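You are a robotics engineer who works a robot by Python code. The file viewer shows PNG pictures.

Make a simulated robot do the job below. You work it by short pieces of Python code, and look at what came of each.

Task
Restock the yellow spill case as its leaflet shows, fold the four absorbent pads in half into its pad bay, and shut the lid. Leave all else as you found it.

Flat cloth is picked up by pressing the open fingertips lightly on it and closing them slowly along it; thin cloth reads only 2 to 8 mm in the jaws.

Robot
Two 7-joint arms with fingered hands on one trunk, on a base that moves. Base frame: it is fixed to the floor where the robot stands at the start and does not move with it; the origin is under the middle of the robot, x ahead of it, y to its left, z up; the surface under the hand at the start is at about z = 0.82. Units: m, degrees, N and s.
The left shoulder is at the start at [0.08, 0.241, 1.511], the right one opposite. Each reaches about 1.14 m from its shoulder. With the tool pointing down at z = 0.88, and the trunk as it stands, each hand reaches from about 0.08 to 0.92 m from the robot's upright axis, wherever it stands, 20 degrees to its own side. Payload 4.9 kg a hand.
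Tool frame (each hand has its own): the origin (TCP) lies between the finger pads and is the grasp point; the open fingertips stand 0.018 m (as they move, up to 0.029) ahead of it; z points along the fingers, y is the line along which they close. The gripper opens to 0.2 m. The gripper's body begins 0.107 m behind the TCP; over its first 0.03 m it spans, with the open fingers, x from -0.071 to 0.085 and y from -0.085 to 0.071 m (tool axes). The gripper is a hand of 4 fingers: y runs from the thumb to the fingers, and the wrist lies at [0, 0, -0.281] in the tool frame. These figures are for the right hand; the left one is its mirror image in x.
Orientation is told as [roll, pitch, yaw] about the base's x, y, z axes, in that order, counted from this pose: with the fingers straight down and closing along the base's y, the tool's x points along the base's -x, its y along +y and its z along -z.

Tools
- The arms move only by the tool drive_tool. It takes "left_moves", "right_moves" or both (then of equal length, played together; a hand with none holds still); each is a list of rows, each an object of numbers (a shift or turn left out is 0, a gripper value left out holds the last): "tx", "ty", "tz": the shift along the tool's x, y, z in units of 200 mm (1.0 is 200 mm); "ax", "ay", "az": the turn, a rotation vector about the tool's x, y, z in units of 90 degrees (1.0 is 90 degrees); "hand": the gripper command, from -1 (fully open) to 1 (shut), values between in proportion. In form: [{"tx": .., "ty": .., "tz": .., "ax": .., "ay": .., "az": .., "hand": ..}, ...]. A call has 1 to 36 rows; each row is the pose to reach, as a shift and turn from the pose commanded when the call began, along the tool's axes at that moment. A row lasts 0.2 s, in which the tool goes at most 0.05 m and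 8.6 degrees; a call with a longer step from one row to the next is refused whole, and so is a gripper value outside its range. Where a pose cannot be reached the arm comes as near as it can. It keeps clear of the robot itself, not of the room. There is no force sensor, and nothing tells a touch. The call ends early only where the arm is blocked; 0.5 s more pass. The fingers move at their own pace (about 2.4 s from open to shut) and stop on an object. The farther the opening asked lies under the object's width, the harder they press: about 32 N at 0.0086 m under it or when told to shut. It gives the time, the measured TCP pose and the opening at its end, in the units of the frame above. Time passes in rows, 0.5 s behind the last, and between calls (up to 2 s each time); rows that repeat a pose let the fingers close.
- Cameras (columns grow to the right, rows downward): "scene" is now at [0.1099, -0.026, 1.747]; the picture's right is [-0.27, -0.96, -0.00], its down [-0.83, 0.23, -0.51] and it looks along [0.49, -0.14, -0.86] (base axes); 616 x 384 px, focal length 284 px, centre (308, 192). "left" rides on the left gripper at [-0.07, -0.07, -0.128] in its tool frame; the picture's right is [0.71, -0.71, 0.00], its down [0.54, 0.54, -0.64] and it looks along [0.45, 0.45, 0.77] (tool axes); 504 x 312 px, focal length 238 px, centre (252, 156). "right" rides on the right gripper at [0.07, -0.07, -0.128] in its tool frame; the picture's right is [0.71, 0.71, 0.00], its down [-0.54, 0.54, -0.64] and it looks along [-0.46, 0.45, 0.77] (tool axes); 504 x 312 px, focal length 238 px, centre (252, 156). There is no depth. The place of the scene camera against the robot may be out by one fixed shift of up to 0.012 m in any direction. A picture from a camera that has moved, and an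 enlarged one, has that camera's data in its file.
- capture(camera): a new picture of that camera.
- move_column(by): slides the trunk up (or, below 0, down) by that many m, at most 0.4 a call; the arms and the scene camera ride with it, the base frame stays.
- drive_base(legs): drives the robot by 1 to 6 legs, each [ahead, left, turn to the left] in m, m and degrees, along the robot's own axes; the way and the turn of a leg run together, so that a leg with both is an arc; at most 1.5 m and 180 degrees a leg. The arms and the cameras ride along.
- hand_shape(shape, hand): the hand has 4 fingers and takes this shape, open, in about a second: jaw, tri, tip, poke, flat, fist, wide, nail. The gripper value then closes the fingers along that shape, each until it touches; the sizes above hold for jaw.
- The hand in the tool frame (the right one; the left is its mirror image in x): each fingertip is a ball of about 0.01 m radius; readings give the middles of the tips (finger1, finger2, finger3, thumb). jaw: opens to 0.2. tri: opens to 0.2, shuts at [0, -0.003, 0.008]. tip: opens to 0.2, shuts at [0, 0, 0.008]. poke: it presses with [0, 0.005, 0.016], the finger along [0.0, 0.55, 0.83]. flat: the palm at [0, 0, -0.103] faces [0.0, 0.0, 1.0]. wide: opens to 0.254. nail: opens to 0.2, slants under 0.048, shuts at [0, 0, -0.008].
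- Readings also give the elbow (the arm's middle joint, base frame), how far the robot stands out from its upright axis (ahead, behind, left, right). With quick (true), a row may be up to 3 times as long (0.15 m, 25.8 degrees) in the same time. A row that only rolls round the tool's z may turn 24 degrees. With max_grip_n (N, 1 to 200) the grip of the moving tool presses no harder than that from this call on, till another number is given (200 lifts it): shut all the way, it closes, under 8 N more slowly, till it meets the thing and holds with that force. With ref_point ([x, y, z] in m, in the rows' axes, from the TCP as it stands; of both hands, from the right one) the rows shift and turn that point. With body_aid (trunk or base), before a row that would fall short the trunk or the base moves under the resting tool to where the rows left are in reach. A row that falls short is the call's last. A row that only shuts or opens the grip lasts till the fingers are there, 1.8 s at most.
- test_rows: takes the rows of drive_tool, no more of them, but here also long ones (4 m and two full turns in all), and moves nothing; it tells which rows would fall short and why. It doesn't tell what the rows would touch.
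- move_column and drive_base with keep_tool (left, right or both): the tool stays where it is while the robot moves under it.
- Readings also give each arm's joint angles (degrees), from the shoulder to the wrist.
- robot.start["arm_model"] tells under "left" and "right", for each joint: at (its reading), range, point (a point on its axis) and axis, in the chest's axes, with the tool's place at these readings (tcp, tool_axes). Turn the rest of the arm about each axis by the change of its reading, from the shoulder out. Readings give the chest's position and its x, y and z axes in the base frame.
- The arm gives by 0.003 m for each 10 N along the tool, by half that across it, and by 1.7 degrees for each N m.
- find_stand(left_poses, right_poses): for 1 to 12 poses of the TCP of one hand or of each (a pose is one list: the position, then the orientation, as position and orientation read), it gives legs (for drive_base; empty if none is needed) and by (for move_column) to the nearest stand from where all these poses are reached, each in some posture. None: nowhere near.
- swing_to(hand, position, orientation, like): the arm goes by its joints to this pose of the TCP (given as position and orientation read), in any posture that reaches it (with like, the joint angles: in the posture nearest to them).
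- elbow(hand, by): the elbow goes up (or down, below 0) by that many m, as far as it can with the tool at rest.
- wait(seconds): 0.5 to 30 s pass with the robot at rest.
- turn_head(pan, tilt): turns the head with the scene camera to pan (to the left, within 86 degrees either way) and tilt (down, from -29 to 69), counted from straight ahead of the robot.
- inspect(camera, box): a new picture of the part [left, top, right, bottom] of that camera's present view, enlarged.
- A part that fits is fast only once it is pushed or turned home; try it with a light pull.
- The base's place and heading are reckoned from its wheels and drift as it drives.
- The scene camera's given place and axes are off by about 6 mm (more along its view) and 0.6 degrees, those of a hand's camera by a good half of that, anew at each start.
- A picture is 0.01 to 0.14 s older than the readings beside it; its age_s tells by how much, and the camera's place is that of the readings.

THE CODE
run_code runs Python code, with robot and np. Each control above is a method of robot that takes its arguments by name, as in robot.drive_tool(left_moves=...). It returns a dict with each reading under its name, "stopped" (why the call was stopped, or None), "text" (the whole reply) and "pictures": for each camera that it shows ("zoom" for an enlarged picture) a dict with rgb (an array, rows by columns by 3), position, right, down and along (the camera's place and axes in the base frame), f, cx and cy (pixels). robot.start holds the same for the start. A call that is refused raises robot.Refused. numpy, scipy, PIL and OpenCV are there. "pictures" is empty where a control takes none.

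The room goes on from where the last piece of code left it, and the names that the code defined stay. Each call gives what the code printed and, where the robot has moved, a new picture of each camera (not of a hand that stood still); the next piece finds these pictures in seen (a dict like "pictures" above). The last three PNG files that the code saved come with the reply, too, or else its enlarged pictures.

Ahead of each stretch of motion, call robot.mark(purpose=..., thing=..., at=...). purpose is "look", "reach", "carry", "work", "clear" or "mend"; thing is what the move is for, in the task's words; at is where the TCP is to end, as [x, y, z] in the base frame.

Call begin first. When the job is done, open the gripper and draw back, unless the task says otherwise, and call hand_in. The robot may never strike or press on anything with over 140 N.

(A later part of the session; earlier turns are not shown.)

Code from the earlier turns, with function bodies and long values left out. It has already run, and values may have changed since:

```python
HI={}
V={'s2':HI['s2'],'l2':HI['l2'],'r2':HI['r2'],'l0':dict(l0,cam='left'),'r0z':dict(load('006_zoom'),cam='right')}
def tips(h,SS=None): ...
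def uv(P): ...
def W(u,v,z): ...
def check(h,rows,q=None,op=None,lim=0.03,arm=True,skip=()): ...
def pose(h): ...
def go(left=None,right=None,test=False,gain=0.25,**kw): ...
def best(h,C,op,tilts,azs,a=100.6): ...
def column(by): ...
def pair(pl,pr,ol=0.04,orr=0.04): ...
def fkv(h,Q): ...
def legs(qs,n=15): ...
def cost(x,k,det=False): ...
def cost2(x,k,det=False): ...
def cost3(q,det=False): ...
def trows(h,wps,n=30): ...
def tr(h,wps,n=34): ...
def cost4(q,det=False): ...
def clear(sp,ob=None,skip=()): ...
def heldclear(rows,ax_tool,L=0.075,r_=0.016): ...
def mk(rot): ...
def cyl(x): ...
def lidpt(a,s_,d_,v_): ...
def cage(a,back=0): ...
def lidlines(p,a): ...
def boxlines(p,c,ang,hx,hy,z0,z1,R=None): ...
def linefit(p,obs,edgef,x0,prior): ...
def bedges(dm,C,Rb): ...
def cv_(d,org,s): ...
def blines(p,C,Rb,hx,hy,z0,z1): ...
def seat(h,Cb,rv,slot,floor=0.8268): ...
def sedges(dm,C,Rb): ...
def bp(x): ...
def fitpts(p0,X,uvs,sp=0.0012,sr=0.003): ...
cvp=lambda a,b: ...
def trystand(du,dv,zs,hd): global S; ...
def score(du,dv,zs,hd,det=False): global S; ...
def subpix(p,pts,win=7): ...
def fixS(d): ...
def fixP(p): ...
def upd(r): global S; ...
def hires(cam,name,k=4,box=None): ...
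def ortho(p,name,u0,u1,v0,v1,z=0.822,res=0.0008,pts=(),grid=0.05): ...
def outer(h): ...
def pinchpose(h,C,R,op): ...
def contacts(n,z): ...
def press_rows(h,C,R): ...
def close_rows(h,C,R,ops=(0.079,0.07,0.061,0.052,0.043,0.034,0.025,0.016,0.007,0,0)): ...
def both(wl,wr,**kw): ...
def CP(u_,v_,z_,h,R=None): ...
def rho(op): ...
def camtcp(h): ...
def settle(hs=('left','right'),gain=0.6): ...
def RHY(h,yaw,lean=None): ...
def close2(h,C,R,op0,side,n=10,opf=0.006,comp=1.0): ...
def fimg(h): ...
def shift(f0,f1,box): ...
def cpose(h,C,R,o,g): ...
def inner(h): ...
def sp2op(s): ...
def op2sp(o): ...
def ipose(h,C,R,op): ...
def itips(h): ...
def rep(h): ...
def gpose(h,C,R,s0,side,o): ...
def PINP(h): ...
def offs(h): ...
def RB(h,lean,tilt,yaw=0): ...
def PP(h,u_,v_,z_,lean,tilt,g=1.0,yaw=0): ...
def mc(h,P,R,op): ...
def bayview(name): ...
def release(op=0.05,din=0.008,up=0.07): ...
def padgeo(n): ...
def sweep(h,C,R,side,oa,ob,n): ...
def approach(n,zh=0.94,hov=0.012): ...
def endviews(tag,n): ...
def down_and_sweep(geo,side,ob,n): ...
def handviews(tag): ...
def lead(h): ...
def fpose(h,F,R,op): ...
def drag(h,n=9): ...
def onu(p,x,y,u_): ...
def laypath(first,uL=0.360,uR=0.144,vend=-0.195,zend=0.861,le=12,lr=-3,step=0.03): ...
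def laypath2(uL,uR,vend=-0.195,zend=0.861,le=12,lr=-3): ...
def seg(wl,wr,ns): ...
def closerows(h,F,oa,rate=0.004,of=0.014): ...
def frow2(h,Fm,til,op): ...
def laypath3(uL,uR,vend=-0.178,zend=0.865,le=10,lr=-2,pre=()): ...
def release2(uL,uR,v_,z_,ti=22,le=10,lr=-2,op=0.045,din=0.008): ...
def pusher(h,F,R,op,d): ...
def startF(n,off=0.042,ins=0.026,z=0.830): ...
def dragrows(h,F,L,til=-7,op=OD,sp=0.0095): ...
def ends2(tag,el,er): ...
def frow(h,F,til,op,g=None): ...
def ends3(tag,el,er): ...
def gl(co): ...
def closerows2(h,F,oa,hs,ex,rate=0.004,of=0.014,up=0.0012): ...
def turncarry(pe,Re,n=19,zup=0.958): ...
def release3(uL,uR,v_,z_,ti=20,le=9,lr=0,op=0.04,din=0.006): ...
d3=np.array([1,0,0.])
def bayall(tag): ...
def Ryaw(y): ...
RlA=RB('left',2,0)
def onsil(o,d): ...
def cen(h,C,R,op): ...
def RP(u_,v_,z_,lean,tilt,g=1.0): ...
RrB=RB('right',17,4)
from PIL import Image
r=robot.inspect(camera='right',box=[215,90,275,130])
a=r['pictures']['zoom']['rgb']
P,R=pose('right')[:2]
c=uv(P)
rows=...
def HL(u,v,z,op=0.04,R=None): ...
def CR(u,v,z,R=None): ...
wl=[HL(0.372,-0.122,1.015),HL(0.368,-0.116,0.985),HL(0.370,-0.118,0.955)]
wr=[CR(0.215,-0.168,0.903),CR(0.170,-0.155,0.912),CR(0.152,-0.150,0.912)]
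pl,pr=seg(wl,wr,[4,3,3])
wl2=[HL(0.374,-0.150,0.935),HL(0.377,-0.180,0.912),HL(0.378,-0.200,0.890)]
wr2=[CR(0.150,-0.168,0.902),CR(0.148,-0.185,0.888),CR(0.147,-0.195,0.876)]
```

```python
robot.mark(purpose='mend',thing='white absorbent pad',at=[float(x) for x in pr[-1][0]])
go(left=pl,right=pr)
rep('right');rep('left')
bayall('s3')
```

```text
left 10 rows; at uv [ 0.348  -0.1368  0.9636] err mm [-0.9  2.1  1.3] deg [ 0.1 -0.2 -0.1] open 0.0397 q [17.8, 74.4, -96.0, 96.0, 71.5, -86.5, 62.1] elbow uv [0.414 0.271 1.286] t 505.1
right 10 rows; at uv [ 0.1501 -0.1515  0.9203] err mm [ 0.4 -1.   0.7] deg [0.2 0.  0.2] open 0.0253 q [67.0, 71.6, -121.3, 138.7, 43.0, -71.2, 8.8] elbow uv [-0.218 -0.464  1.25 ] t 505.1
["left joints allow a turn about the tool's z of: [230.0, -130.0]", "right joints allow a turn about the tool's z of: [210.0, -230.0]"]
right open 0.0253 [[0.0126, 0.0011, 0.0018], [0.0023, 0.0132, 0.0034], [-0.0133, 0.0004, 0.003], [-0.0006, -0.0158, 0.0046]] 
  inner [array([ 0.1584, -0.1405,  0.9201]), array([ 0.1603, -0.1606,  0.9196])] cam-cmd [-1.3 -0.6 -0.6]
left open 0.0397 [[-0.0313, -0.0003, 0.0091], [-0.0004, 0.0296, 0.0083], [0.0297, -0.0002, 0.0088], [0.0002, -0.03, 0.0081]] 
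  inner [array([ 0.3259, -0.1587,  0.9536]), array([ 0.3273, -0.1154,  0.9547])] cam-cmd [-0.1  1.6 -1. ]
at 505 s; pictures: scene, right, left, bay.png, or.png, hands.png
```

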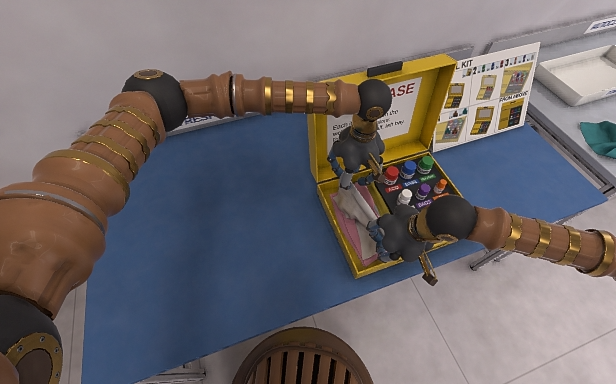

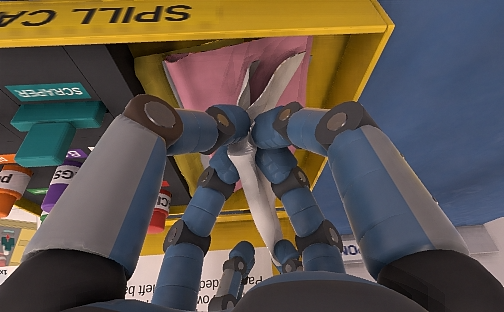

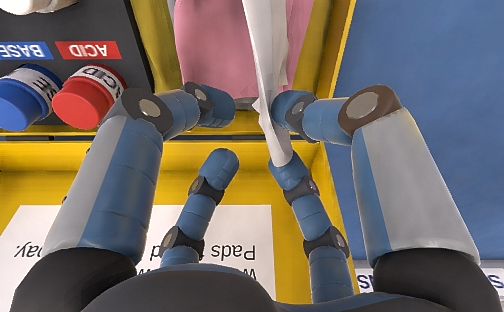

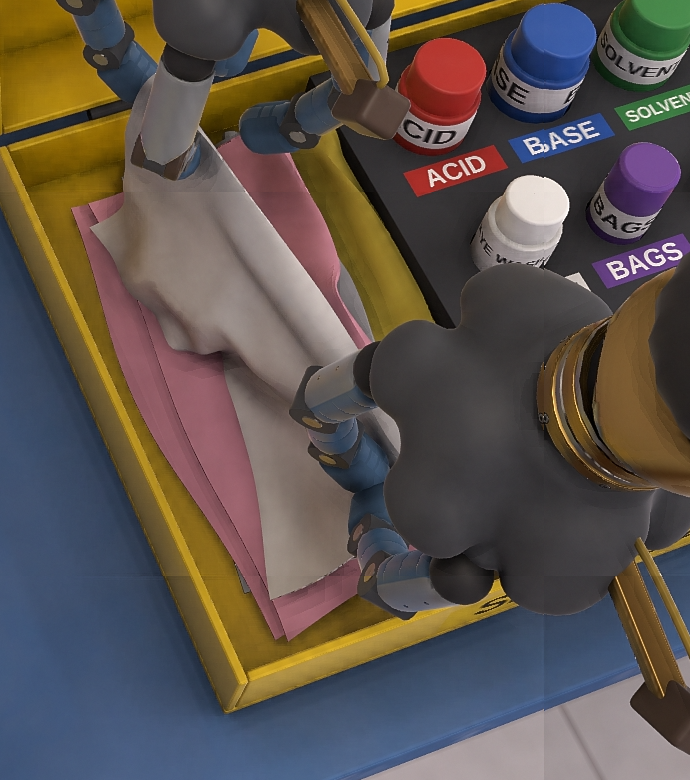

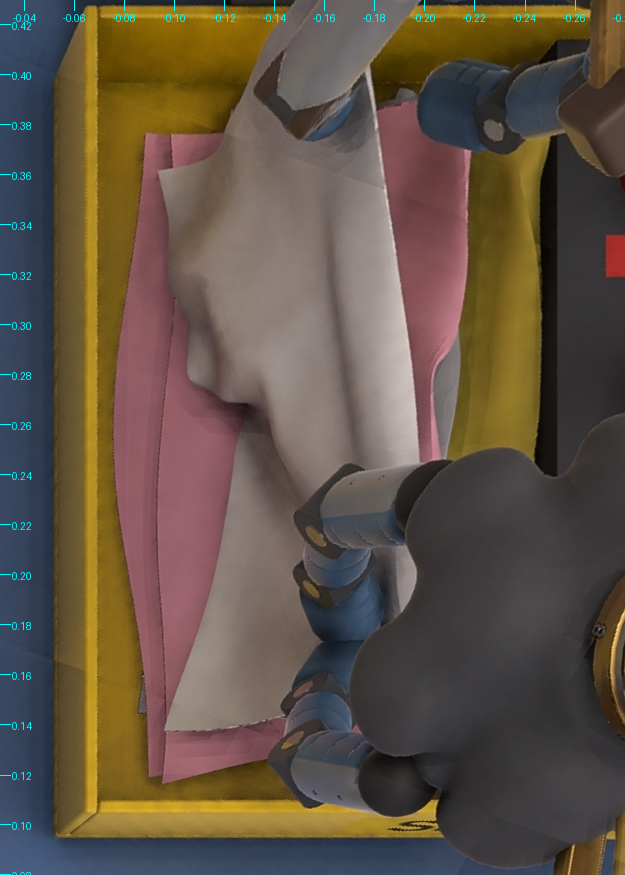

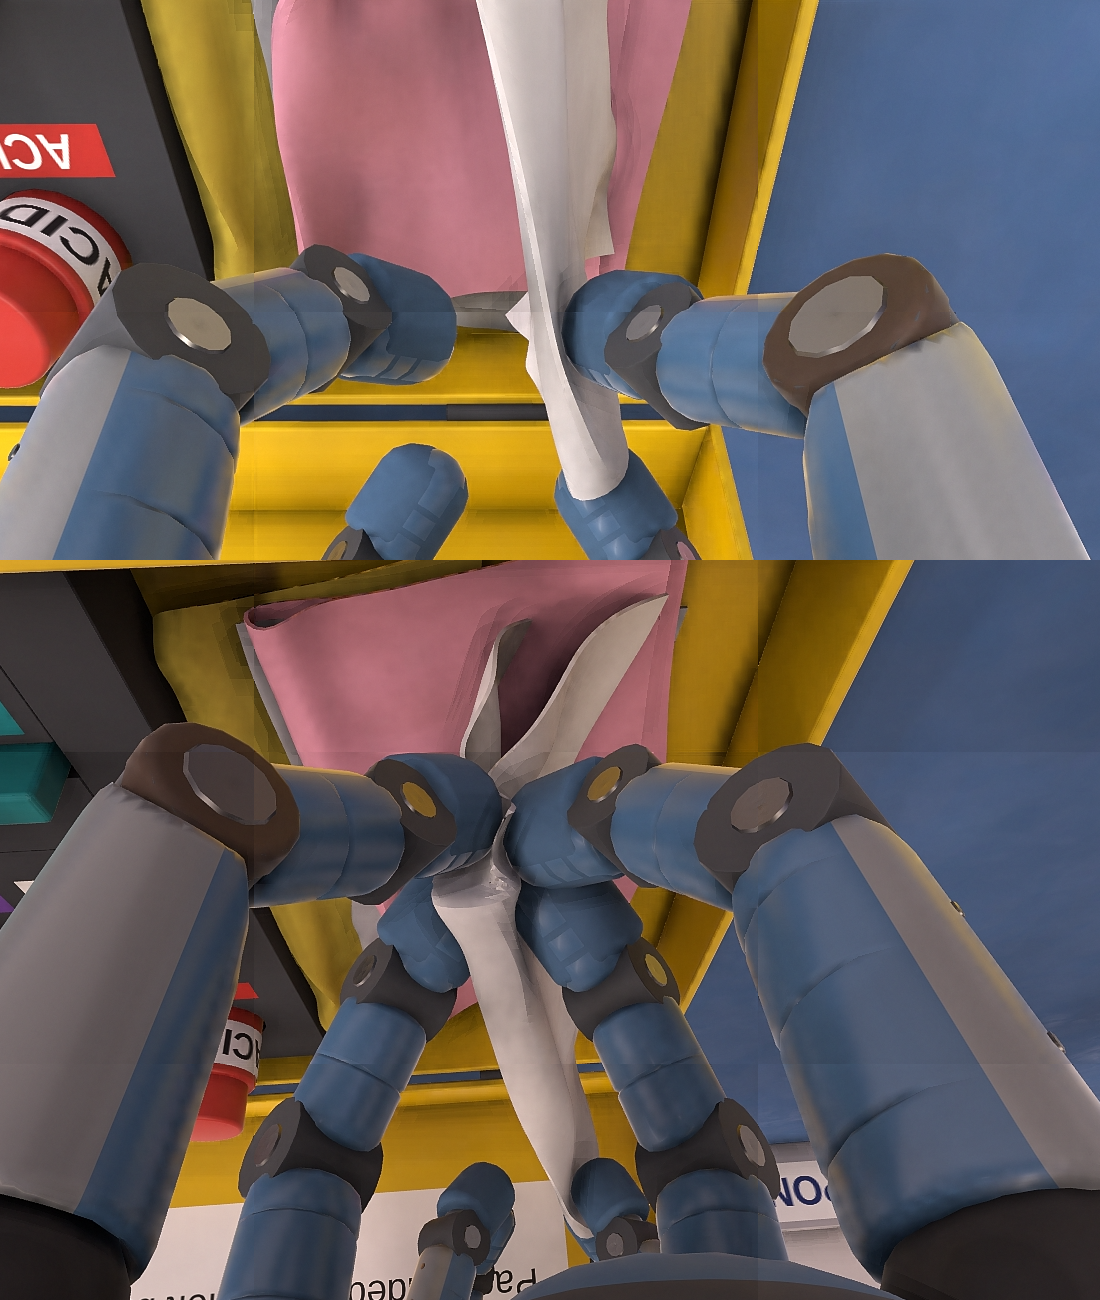

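```python
wl=[HL(0.372,-0.118,0.990)]
wr=[CR(0.153,-0.140,0.948)]
pl,pr=seg(wl,wr,[3])
robot.mark(purpose='mend',thing='white absorbent pad',at=[float(x) for x in pr[-1][0]])
go(left=pl,right=pr)
rep('right');rep('left')
bayall('s4')
```

```text
left 3 rows; at uv [ 0.3518 -0.1374  0.9957] err mm [ 0.9  1.5 -1.6] deg [ 0.  -0.3 -0. ] open 0.0399 q [18.0, 76.8, -94.1, 97.3, 74.0, -88.3, 62.6] elbow uv [0.423 0.272 1.305] t 506.3
right 3 rows; at uv [ 0.1502 -0.139   0.956 ] err mm [-0.4  1.5  0.4] deg [0.2 0.1 0.2] open 0.0236 q [65.5, 72.9, -117.1, 142.1, 46.5, -74.8, 11.1] elbow uv [-0.206 -0.464  1.261] t 506.3
["left joints allow a turn about the tool's z of: [230.0, -120.0]", "right joints allow a turn about the tool's z of: [210.0, -240.0]"]
right open 0.0236 [[0.0117, 0.0016, 0.0026], [0.0024, 0.0135, 0.0029], [-0.0133, 0.0004, 0.003], [-0.0006, -0.0158, 0.0046]] 
  inner [array([ 0.1585, -0.1278,  0.9563]), array([ 0.1604, -0.1481,  0.9553])] cam-cmd [-1.2 -0.6  0.3]
left open 0.0399 [[-0.0313, -0.0003, 0.0091], [-0.0004, 0.0296, 0.0083], [0.0292, -0.0008, 0.0068], [0.0002, -0.03, 0.0081]] 
  inner [array([ 0.3298, -0.1593,  0.9857]), array([ 0.3311, -0.116 ,  0.9868])] cam-cmd [-0.8  1.4 -0.5]
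at 508 s; pictures: scene, right, left, bay.png, or.png, hands.png
```

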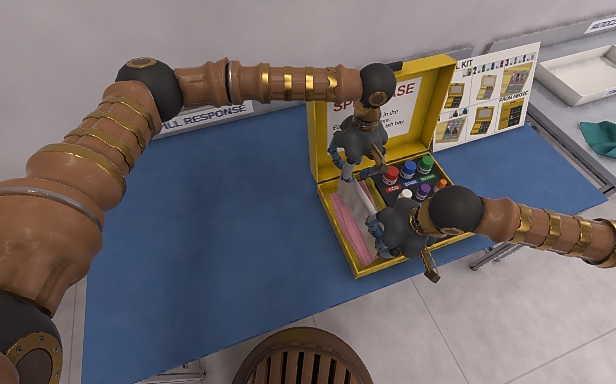

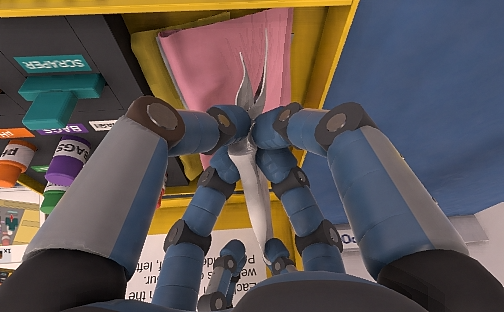

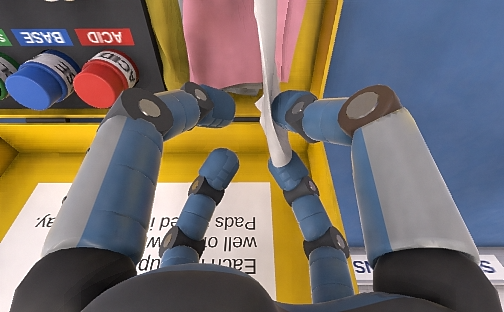

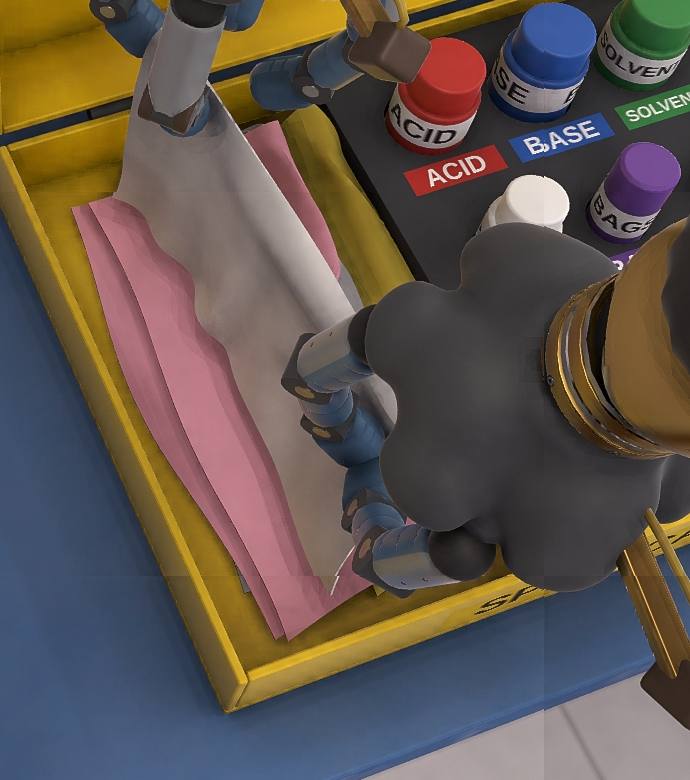

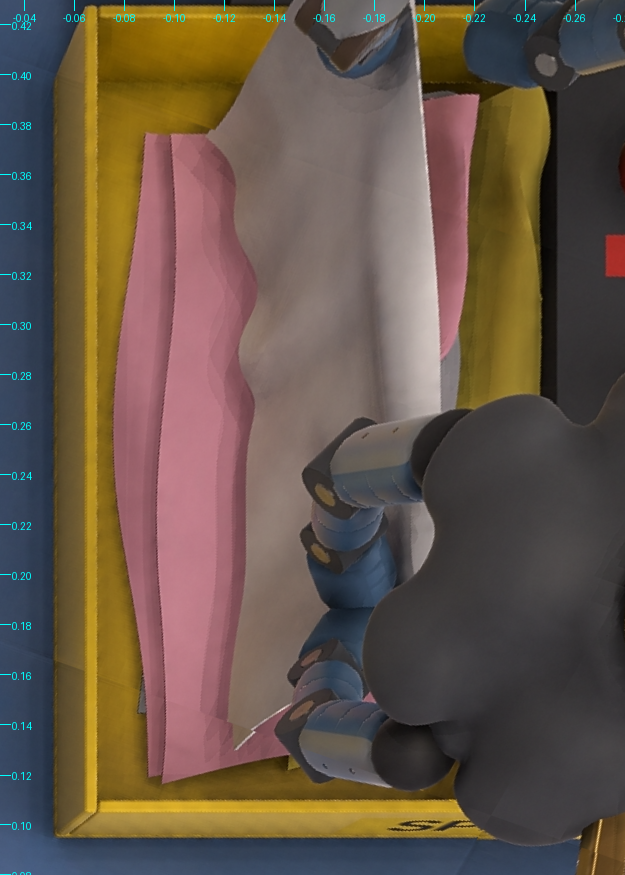

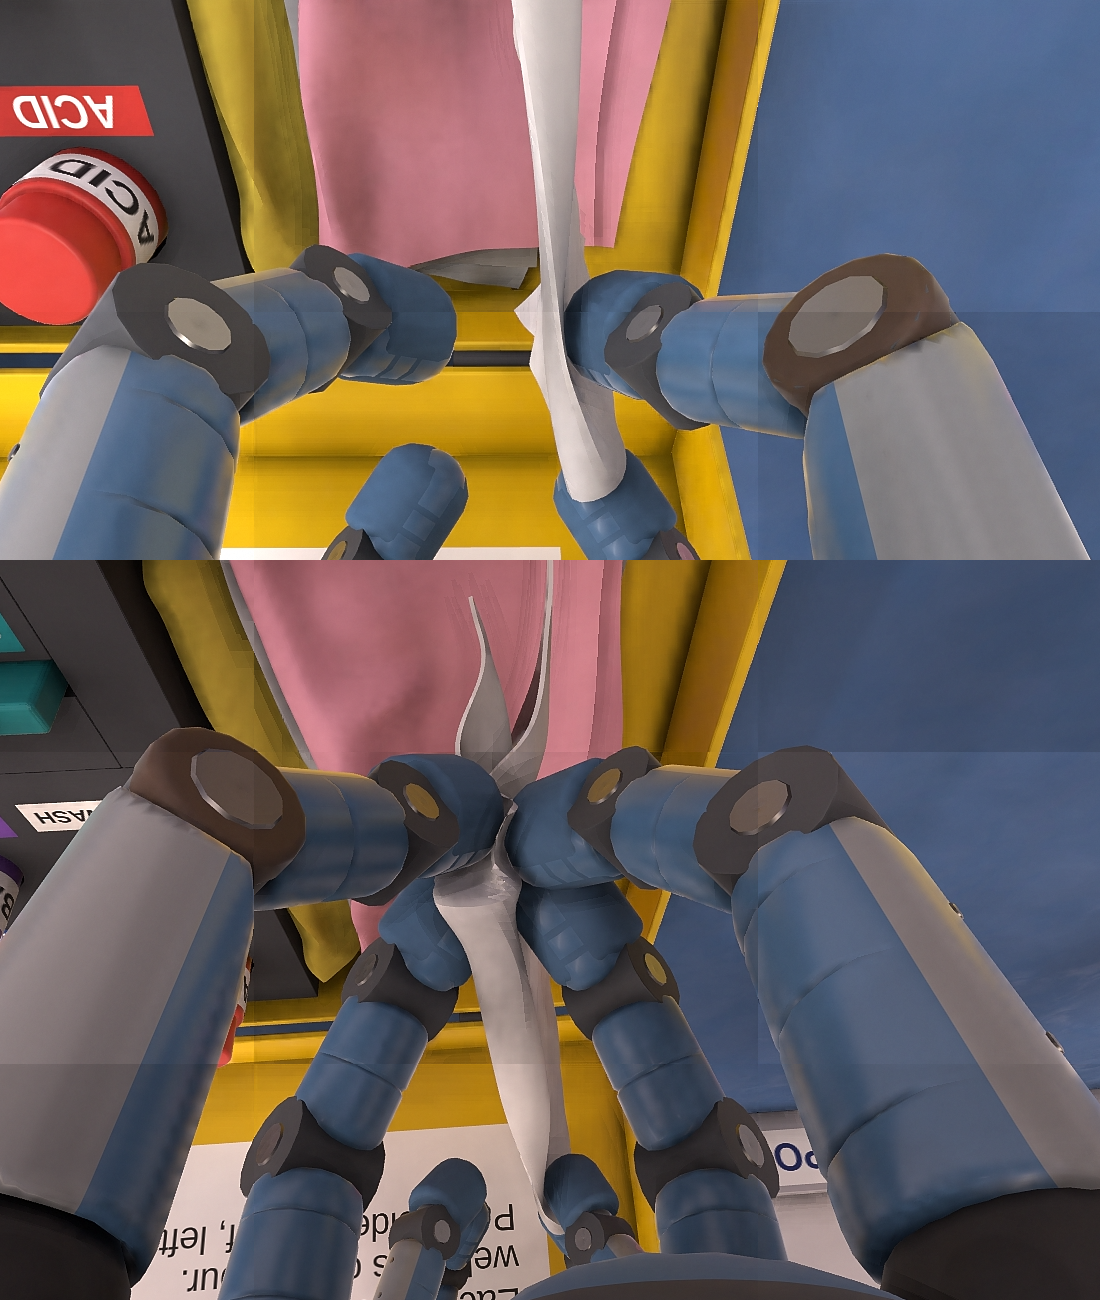

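```python
wl=[HL(0.370,-0.100,0.992),HL(0.369,-0.084,0.988),HL(0.369,-0.090,0.976),HL(0.369,-0.112,0.963),HL(0.370,-0.140,0.948),HL(0.371,-0.167,0.930),HL(0.372,-0.188,0.910),HL(0.372,-0.199,0.895),HL(0.372,-0.202,0.888)]
wr=[CR(0.153,-0.118,0.950),CR(0.153,-0.098,0.947),CR(0.153,-0.102,0.937),CR(0.153,-0.121,0.927),CR(0.153,-0.143,0.915),CR(0.152,-0.163,0.902),CR(0.152,-0.179,0.888),CR(0.152,-0.188,0.878),CR(0.152,-0.190,0.873)]
pl,pr=seg(wl,wr,[1,1,1,2,2,2,2,1,1])
pair(pl,pr,0.04,0.0); check('left',pl,lim=0.03); check('right',pr,lim=0.03)
```

```text
arms apart (0.06, 11)
left 13 rows; close: {'lid_L': (0.029, 2), 'lid_B': (0.029, 12), 'cB': (0.025, 12), 'foam': (0.02, 12), 'acidB': (0.017, 12), 'acidC': (0.015, 12), 'eyeC': (0.026, 12)} ik err 0.0 q [  4.  71. -96.  74.  71. -80.  55.] elbow [0.37 0.18 1.26]
right 13 rows; close: {'cF': (0.017, 12)} ik err 0.0 q [  70.   73. -124.  132.   43.  -64.    3.] elbow [-0.24 -0.46  1.26]
at 508 s; pictures: none, as the robot has not moved
```

```python
robot.mark(purpose='carry',thing='white absorbent pad',at=[float(x) for x in pr[-1][0]])
go(left=pl,right=pr)
rep('right');rep('left')
bayall('s5')
```

```text
left 13 rows; at uv [ 0.3506 -0.2227  0.8951] err mm [-0.3  0.2 -0.2] deg [ 0.3  0.4 -0.1] open 0.0397 q [5.1, 70.9, -95.6, 75.6, 70.8, -80.7, 55.6] elbow uv [0.372 0.187 1.262] t 510.8
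right 13 rows; at uv [ 0.1511 -0.1907  0.8811] err mm [ 1.4 -0.2  0.5] deg [-0.2 -0.3 -0.3] open 0.0232 q [69.9, 72.7, -124.9, 133.3, 42.0, -64.4, 4.3] elbow uv [-0.242 -0.465  1.256] t 510.8
["left joints allow a turn about the tool's z of: [230.0, -120.0]", "right joints allow a turn about the tool's z of: [210.0, -220.0]"]
right open 0.0232 [[0.0117, 0.0016, 0.0026], [0.0023, 0.0126, 0.0031], [-0.0126, -0.0003, 0.0043], [-0.0006, -0.0158, 0.0046]] 
  inner [array([ 0.159 , -0.1802,  0.881 ]), array([ 0.1606, -0.1998,  0.879 ])] cam-cmd [-0.8  0.   0.6]
left open 0.0397 [[-0.0313, -0.0003, 0.0091], [-0.0004, 0.0296, 0.0083], [0.0291, 0.0005, 0.009], [0.0002, -0.03, 0.0081]] 
  inner [array([ 0.3284, -0.2445,  0.8852]), array([ 0.3298, -0.2012,  0.8865])] cam-cmd [-0.1 -0.3 -1.4]
at 512 s; pictures: scene, right, left, bay.png, or.png, hands.png
```

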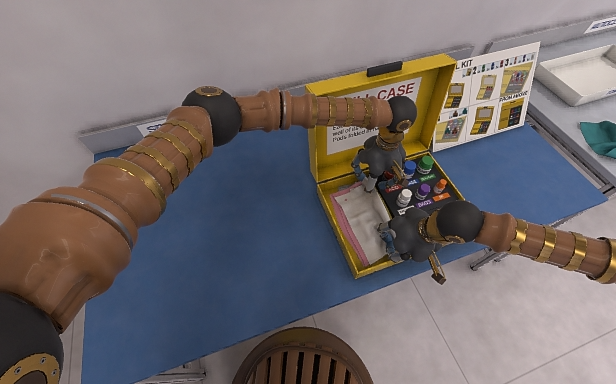

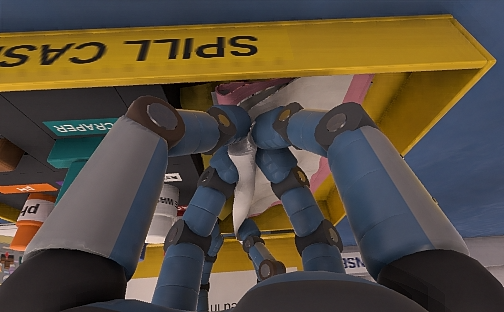

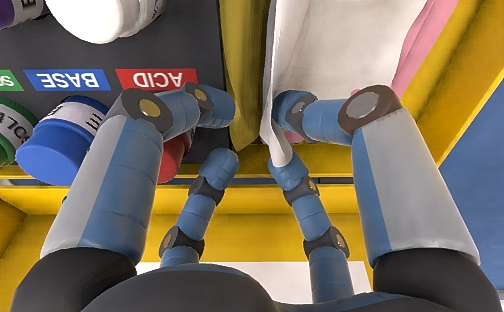

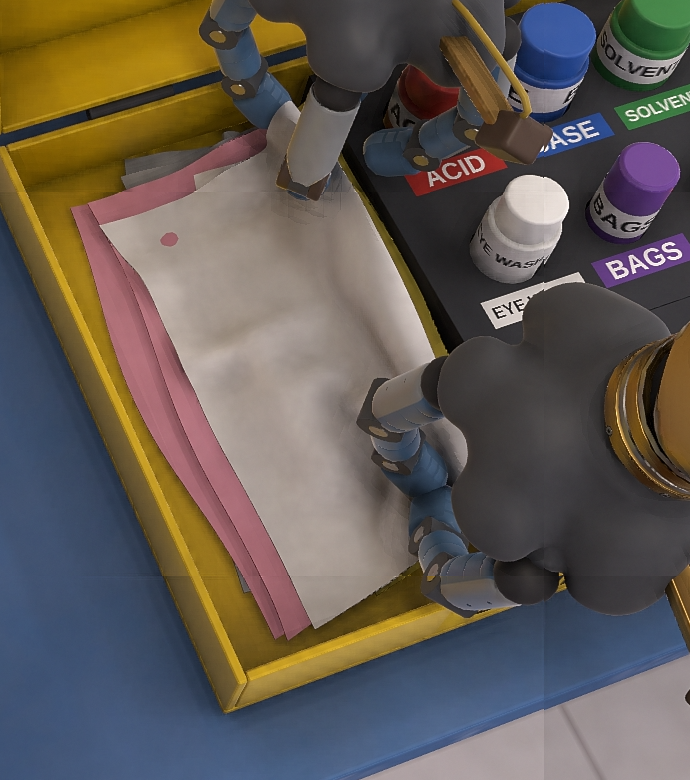

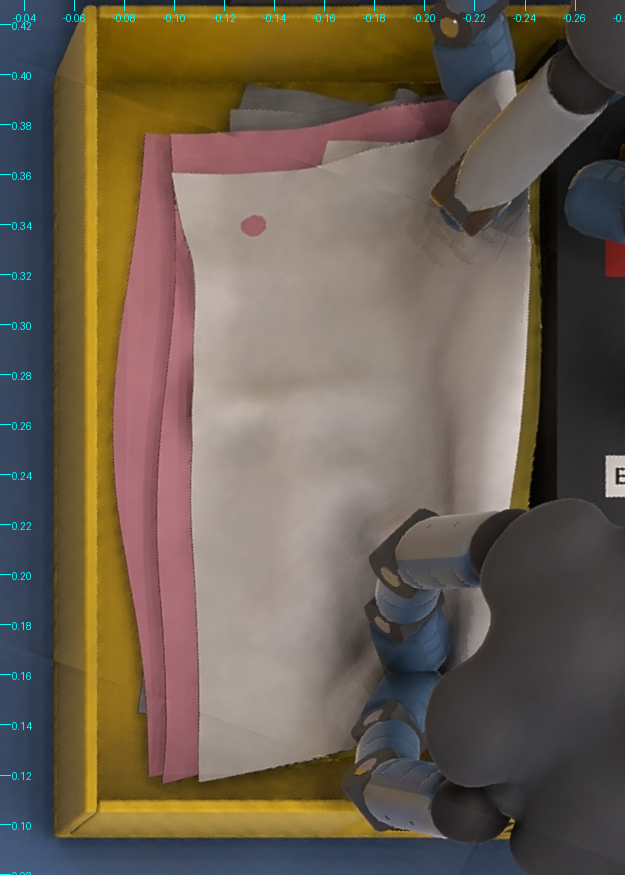

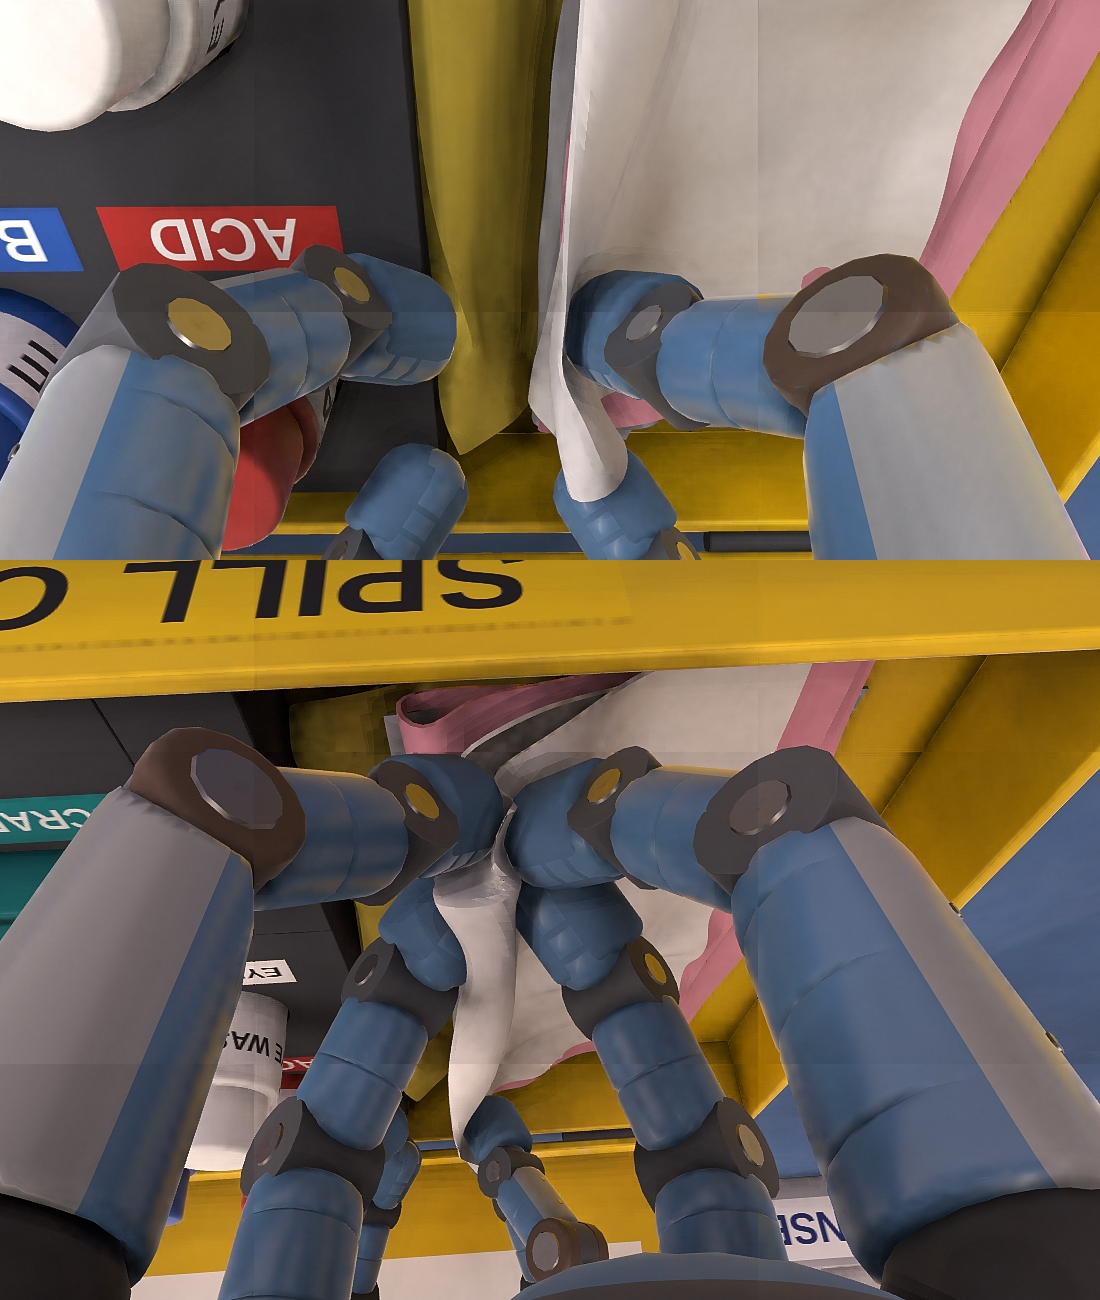

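```python
hk=[(-0.204,0.905),(-0.209,0.932),(-0.218,0.958),(-0.232,0.980),(-0.244,0.991),(-0.245,0.992),(-0.236,0.987),(-0.222,0.979),(-0.205,0.970),(-0.186,0.959),(-0.168,0.945),(-0.153,0.930),(-0.141,0.914),(-0.134,0.899),(-0.131,0.890),(-0.130,0.888)]
pk=[(-0.193,0.886),(-0.200,0.906),(-0.210,0.926),(-0.225,0.943),(-0.237,0.951),(-0.238,0.952),(-0.230,0.947),(-0.218,0.940),(-0.203,0.932),(-0.187,0.922),(-0.172,0.911),(-0.160,0.900),(-0.150,0.888),(-0.144,0.879),(-0.141,0.874),(-0.140,0.873)]
pl=[HL(0.373,v,z) for v,z in hk]; pr=[CR(0.156,v,z) for v,z in pk]
pair(pl,pr,0.04,0.0); check('left',pl,lim=0.03); check('right',pr,lim=0.03)
print([round(float(np.linalg.norm(np.array([0.373,a[0],a[1]])-np.array([0.156,b[0],b[1]]))),3) for a,b in zip(hk,pk)])
```

```text
arms apart (0.058, 0)
left 16 rows; close: {'lid_B': (0.028, 15), 'cB': (0.024, 15), 'acidB': (0.022, 0), 'acidC': (0.017, 0)} ik err 0.0 q [ 15.  70. -99.  88.  68. -82.  59.] elbow [0.4  0.25 1.25]
right 16 rows; close: {'cF': (0.019, 15)} ik err 0.0 q [  66.   69. -125.  135.   39.  -69.    9.] elbow [-0.21 -0.45  1.23]
[0.218, 0.219, 0.219, 0.22, 0.221, 0.221, 0.221, 0.221, 0.22, 0.22, 0.22, 0.219, 0.219, 0.218, 0.218, 0.218]
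at 512 s; pictures: none, as the robot has not moved
```

```python
robot.mark(purpose='mend',thing='white absorbent pad',at=[float(x) for x in pr[-1][0]])
go(left=pl,right=pr)
rep('right');rep('left')
bayall('s6')
```

```text
left 16 rows; at uv [ 0.3516 -0.1511  0.8968] err mm [-0.3 -0.3  1.5] deg [0.1 0.1 0.2] open 0.0399 q [15.3, 69.9, -98.4, 89.0, 67.8, -82.2, 59.6] elbow uv [0.399 0.259 1.252] t 515.9
right 16 rows; at uv [ 0.1547 -0.141   0.8805] err mm [ 1.  -0.5 -0.1] deg [-0.1 -0.3 -0.3] open 0.0232 q [65.3, 69.3, -125.5, 135.1, 37.9, -69.1, 10.6] elbow uv [-0.207 -0.456  1.232] t 515.9
["left joints allow a turn about the tool's z of: [230.0, -150.0]", "right joints allow a turn about the tool's z of: [210.0, -230.0]"]
right open 0.0232 [[0.0117, 0.0016, 0.0026], [0.0023, 0.0126, 0.0031], [-0.0126, -0.0003, 0.0043], [-0.0006, -0.0158, 0.0046]] 
  inner [array([ 0.1626, -0.1305,  0.8804]), array([ 0.1642, -0.1501,  0.8784])] cam-cmd [ 0.9 -1.4  0.5]
left open 0.0399 [[-0.0313, -0.0003, 0.0091], [-0.0004, 0.0296, 0.0083], [0.0291, 0.0005, 0.009], [0.0002, -0.03, 0.0081]] 
  inner [array([ 0.3296, -0.1731,  0.8869]), array([ 0.3307, -0.1298,  0.888 ])] cam-cmd [ 0.  -0.8 -0.1]
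at 516 s; pictures: scene, right, left, bay.png, or.png, hands.png
```

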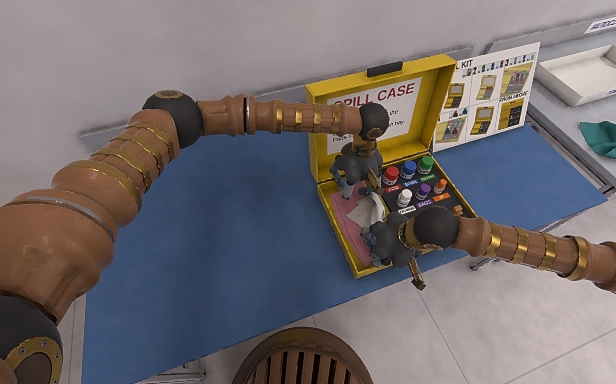

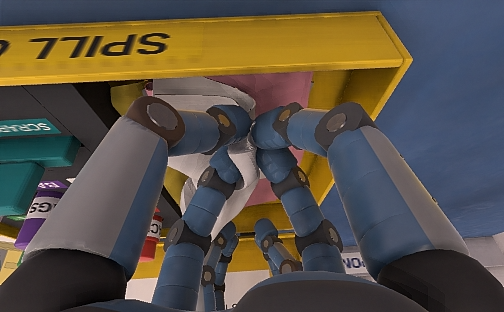

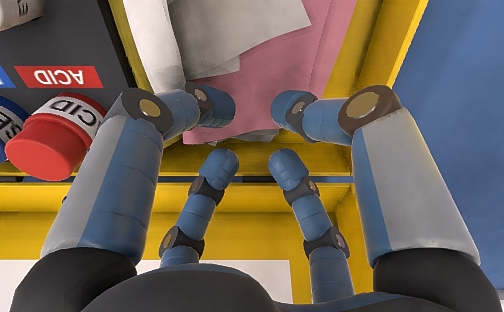

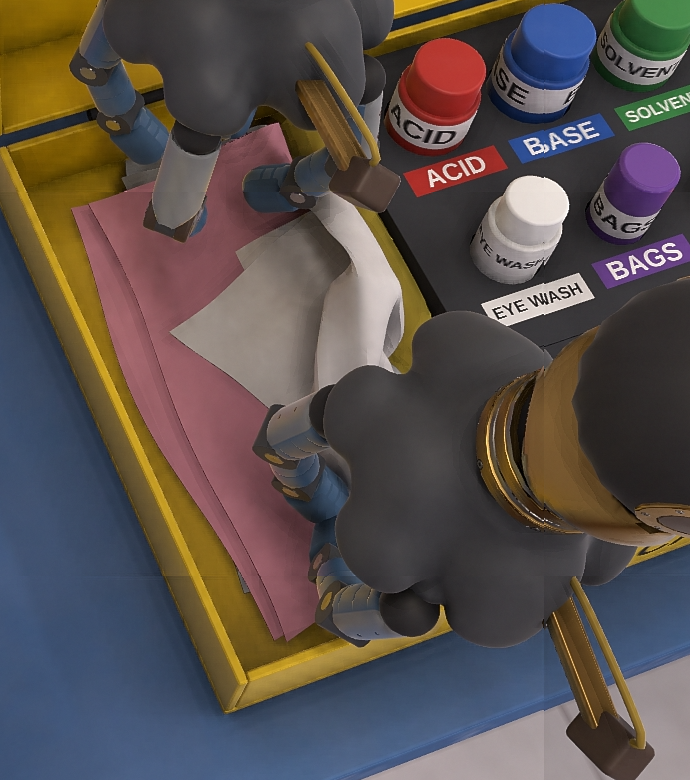

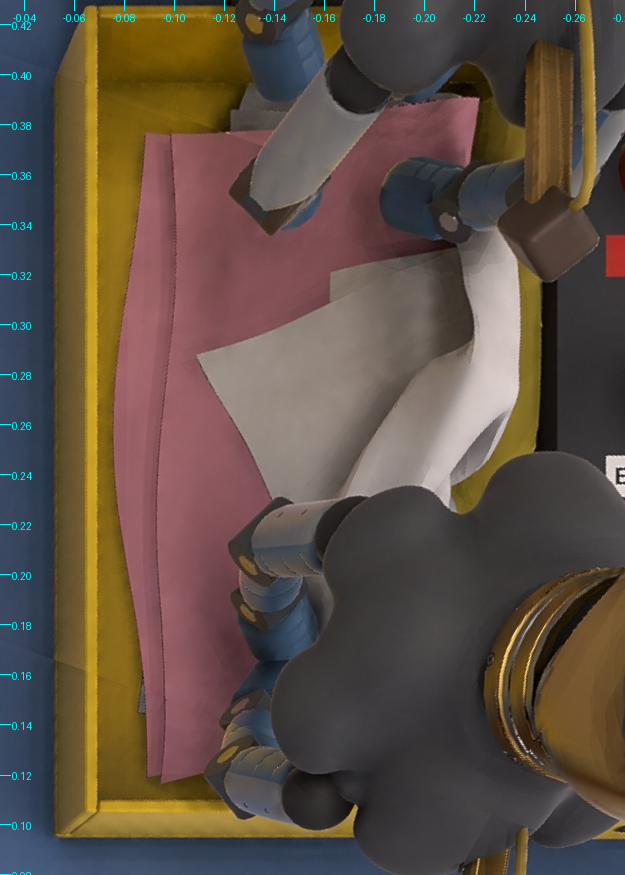

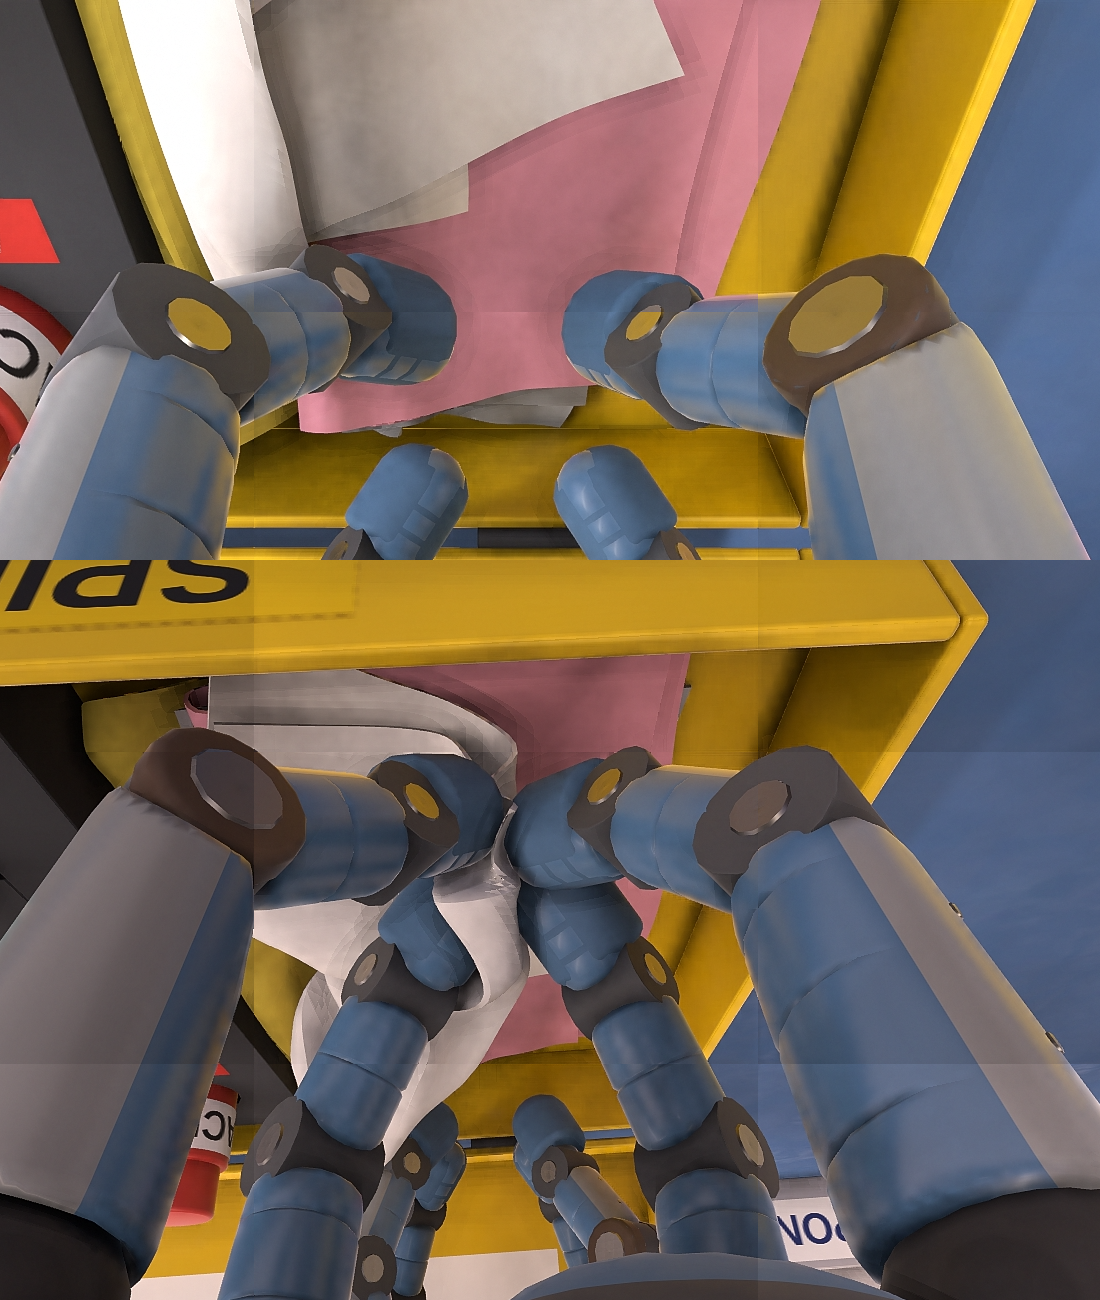

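```python
import inspect as _i
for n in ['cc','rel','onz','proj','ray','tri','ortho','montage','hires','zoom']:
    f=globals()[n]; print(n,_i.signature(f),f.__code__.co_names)
def grab(cam,box,sc=2,name=None):
    r=robot.inspect(camera=cam,box=box); p=r['pictures']['zoom']; a=p['rgb']
    Image.fromarray(a).resize((a.shape[1]*sc,a.shape[0]*sc),Image.LANCZOS).save(name or cam+'_z.png')
    return p
zl=grab('left',[40,0,240,140])
zs=grab('scene',[335,178,405,240])
zr=grab('right',[120,130,300,290])
for p in (zl,zs,zr): print(p['rgb'].shape,p['f'],p['cx'],p['cy'],uv(np.array(p['position'])))
```

```text
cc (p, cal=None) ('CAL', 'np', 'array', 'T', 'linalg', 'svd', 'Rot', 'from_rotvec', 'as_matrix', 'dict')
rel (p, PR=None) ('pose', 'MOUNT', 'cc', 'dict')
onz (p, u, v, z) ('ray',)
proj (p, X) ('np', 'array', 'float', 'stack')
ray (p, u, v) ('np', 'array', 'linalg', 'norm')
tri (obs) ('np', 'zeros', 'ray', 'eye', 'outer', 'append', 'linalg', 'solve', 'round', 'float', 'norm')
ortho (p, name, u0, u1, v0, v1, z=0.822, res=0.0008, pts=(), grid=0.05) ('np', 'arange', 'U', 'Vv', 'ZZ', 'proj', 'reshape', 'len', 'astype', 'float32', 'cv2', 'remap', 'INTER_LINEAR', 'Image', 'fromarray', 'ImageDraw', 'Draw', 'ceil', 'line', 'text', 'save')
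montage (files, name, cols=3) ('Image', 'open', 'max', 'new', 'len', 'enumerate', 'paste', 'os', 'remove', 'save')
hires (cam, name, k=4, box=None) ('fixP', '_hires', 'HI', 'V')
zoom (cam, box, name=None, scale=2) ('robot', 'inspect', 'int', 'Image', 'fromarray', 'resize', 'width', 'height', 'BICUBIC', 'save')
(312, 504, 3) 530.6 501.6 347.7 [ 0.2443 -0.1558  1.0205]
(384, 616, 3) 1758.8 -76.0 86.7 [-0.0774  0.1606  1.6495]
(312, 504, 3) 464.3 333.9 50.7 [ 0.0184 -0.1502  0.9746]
at 516 s; pictures: left_z.png, scene_z.png, right_z.png
```

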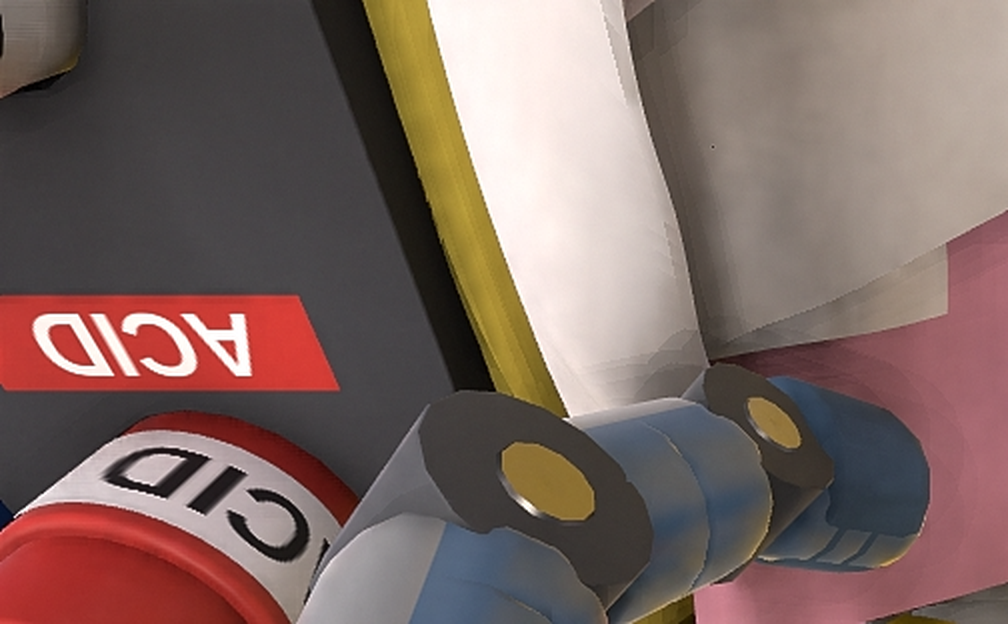

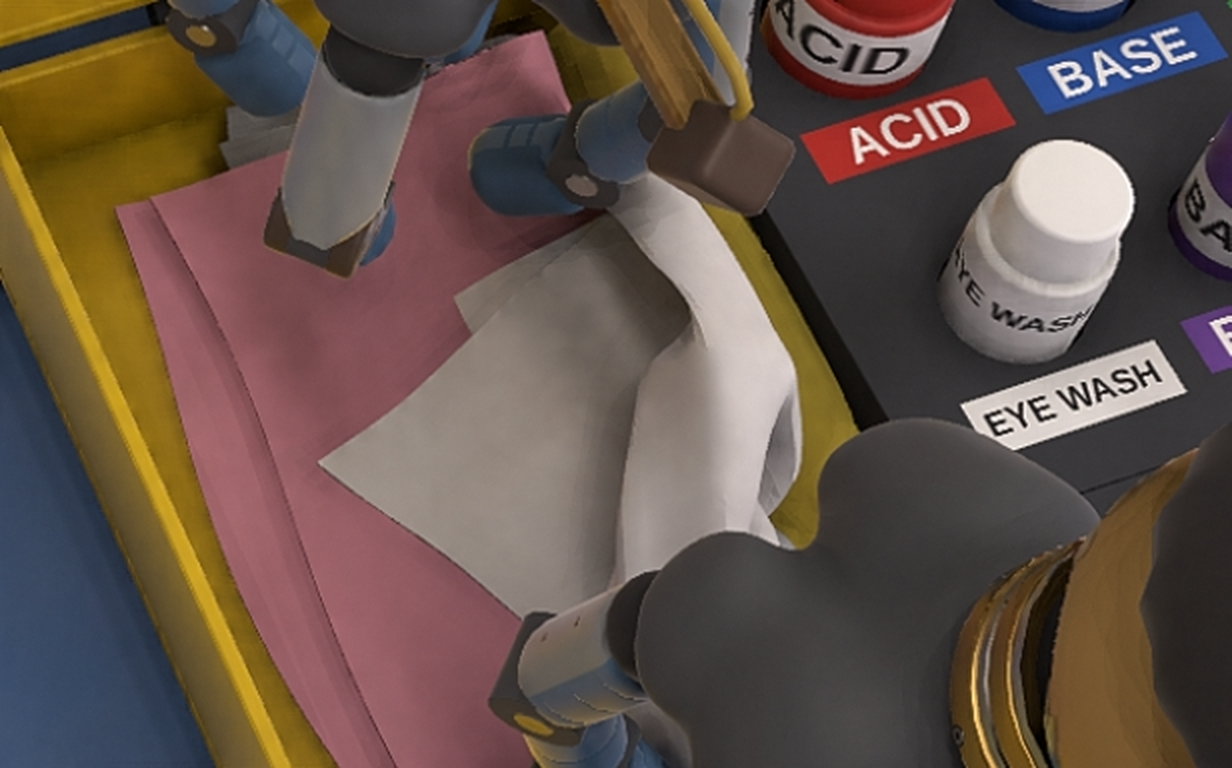

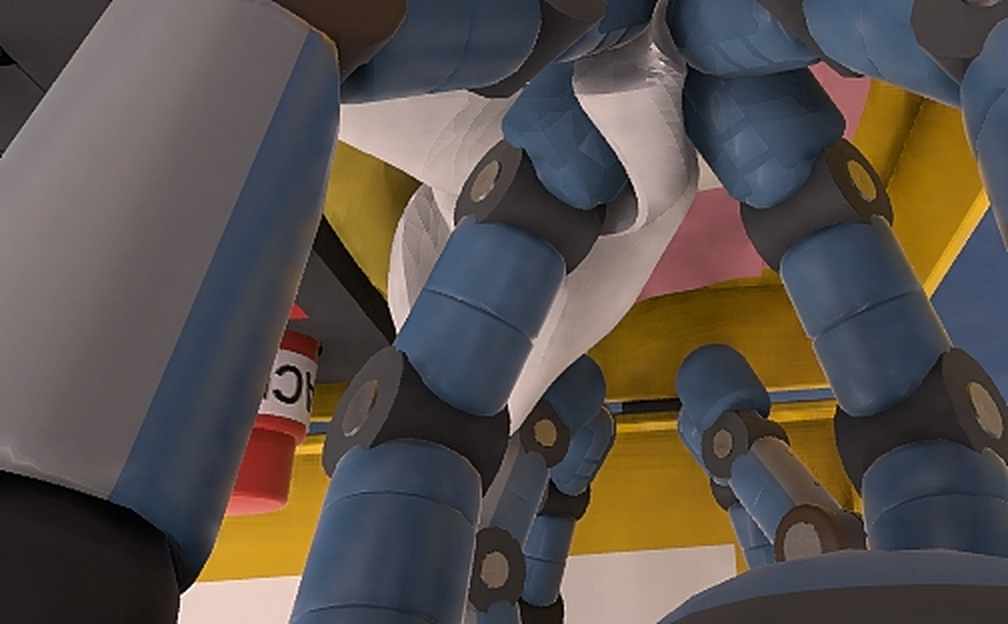

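```python
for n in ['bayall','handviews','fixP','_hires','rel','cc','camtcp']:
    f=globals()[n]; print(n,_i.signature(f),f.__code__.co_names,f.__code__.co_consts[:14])
print(list(HI.keys())[-6:], list(V.keys())[-6:])
print(zl.keys())
```

```text
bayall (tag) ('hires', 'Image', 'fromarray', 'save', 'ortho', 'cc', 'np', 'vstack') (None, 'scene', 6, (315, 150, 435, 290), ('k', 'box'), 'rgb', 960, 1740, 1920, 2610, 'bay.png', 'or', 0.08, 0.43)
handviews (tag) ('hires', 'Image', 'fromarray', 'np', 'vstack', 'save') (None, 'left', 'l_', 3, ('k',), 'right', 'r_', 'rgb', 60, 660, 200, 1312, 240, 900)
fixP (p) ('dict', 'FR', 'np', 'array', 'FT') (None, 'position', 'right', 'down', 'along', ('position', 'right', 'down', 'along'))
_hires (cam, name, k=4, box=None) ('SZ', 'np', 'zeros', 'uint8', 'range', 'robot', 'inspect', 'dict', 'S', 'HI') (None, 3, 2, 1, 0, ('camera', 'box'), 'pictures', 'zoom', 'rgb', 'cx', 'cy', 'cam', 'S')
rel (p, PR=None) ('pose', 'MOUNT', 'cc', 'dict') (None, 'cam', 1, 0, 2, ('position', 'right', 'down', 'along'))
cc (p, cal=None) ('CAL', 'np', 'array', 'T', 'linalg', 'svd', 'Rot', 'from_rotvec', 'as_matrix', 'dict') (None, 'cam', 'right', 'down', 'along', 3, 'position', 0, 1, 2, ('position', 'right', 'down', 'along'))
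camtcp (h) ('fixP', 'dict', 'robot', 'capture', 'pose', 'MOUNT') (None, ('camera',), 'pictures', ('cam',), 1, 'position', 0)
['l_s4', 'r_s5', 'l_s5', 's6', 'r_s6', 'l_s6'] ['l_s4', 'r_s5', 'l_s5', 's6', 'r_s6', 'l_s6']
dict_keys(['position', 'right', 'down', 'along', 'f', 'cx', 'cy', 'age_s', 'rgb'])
at 516 s; pictures: none, as the robot has not moved
```

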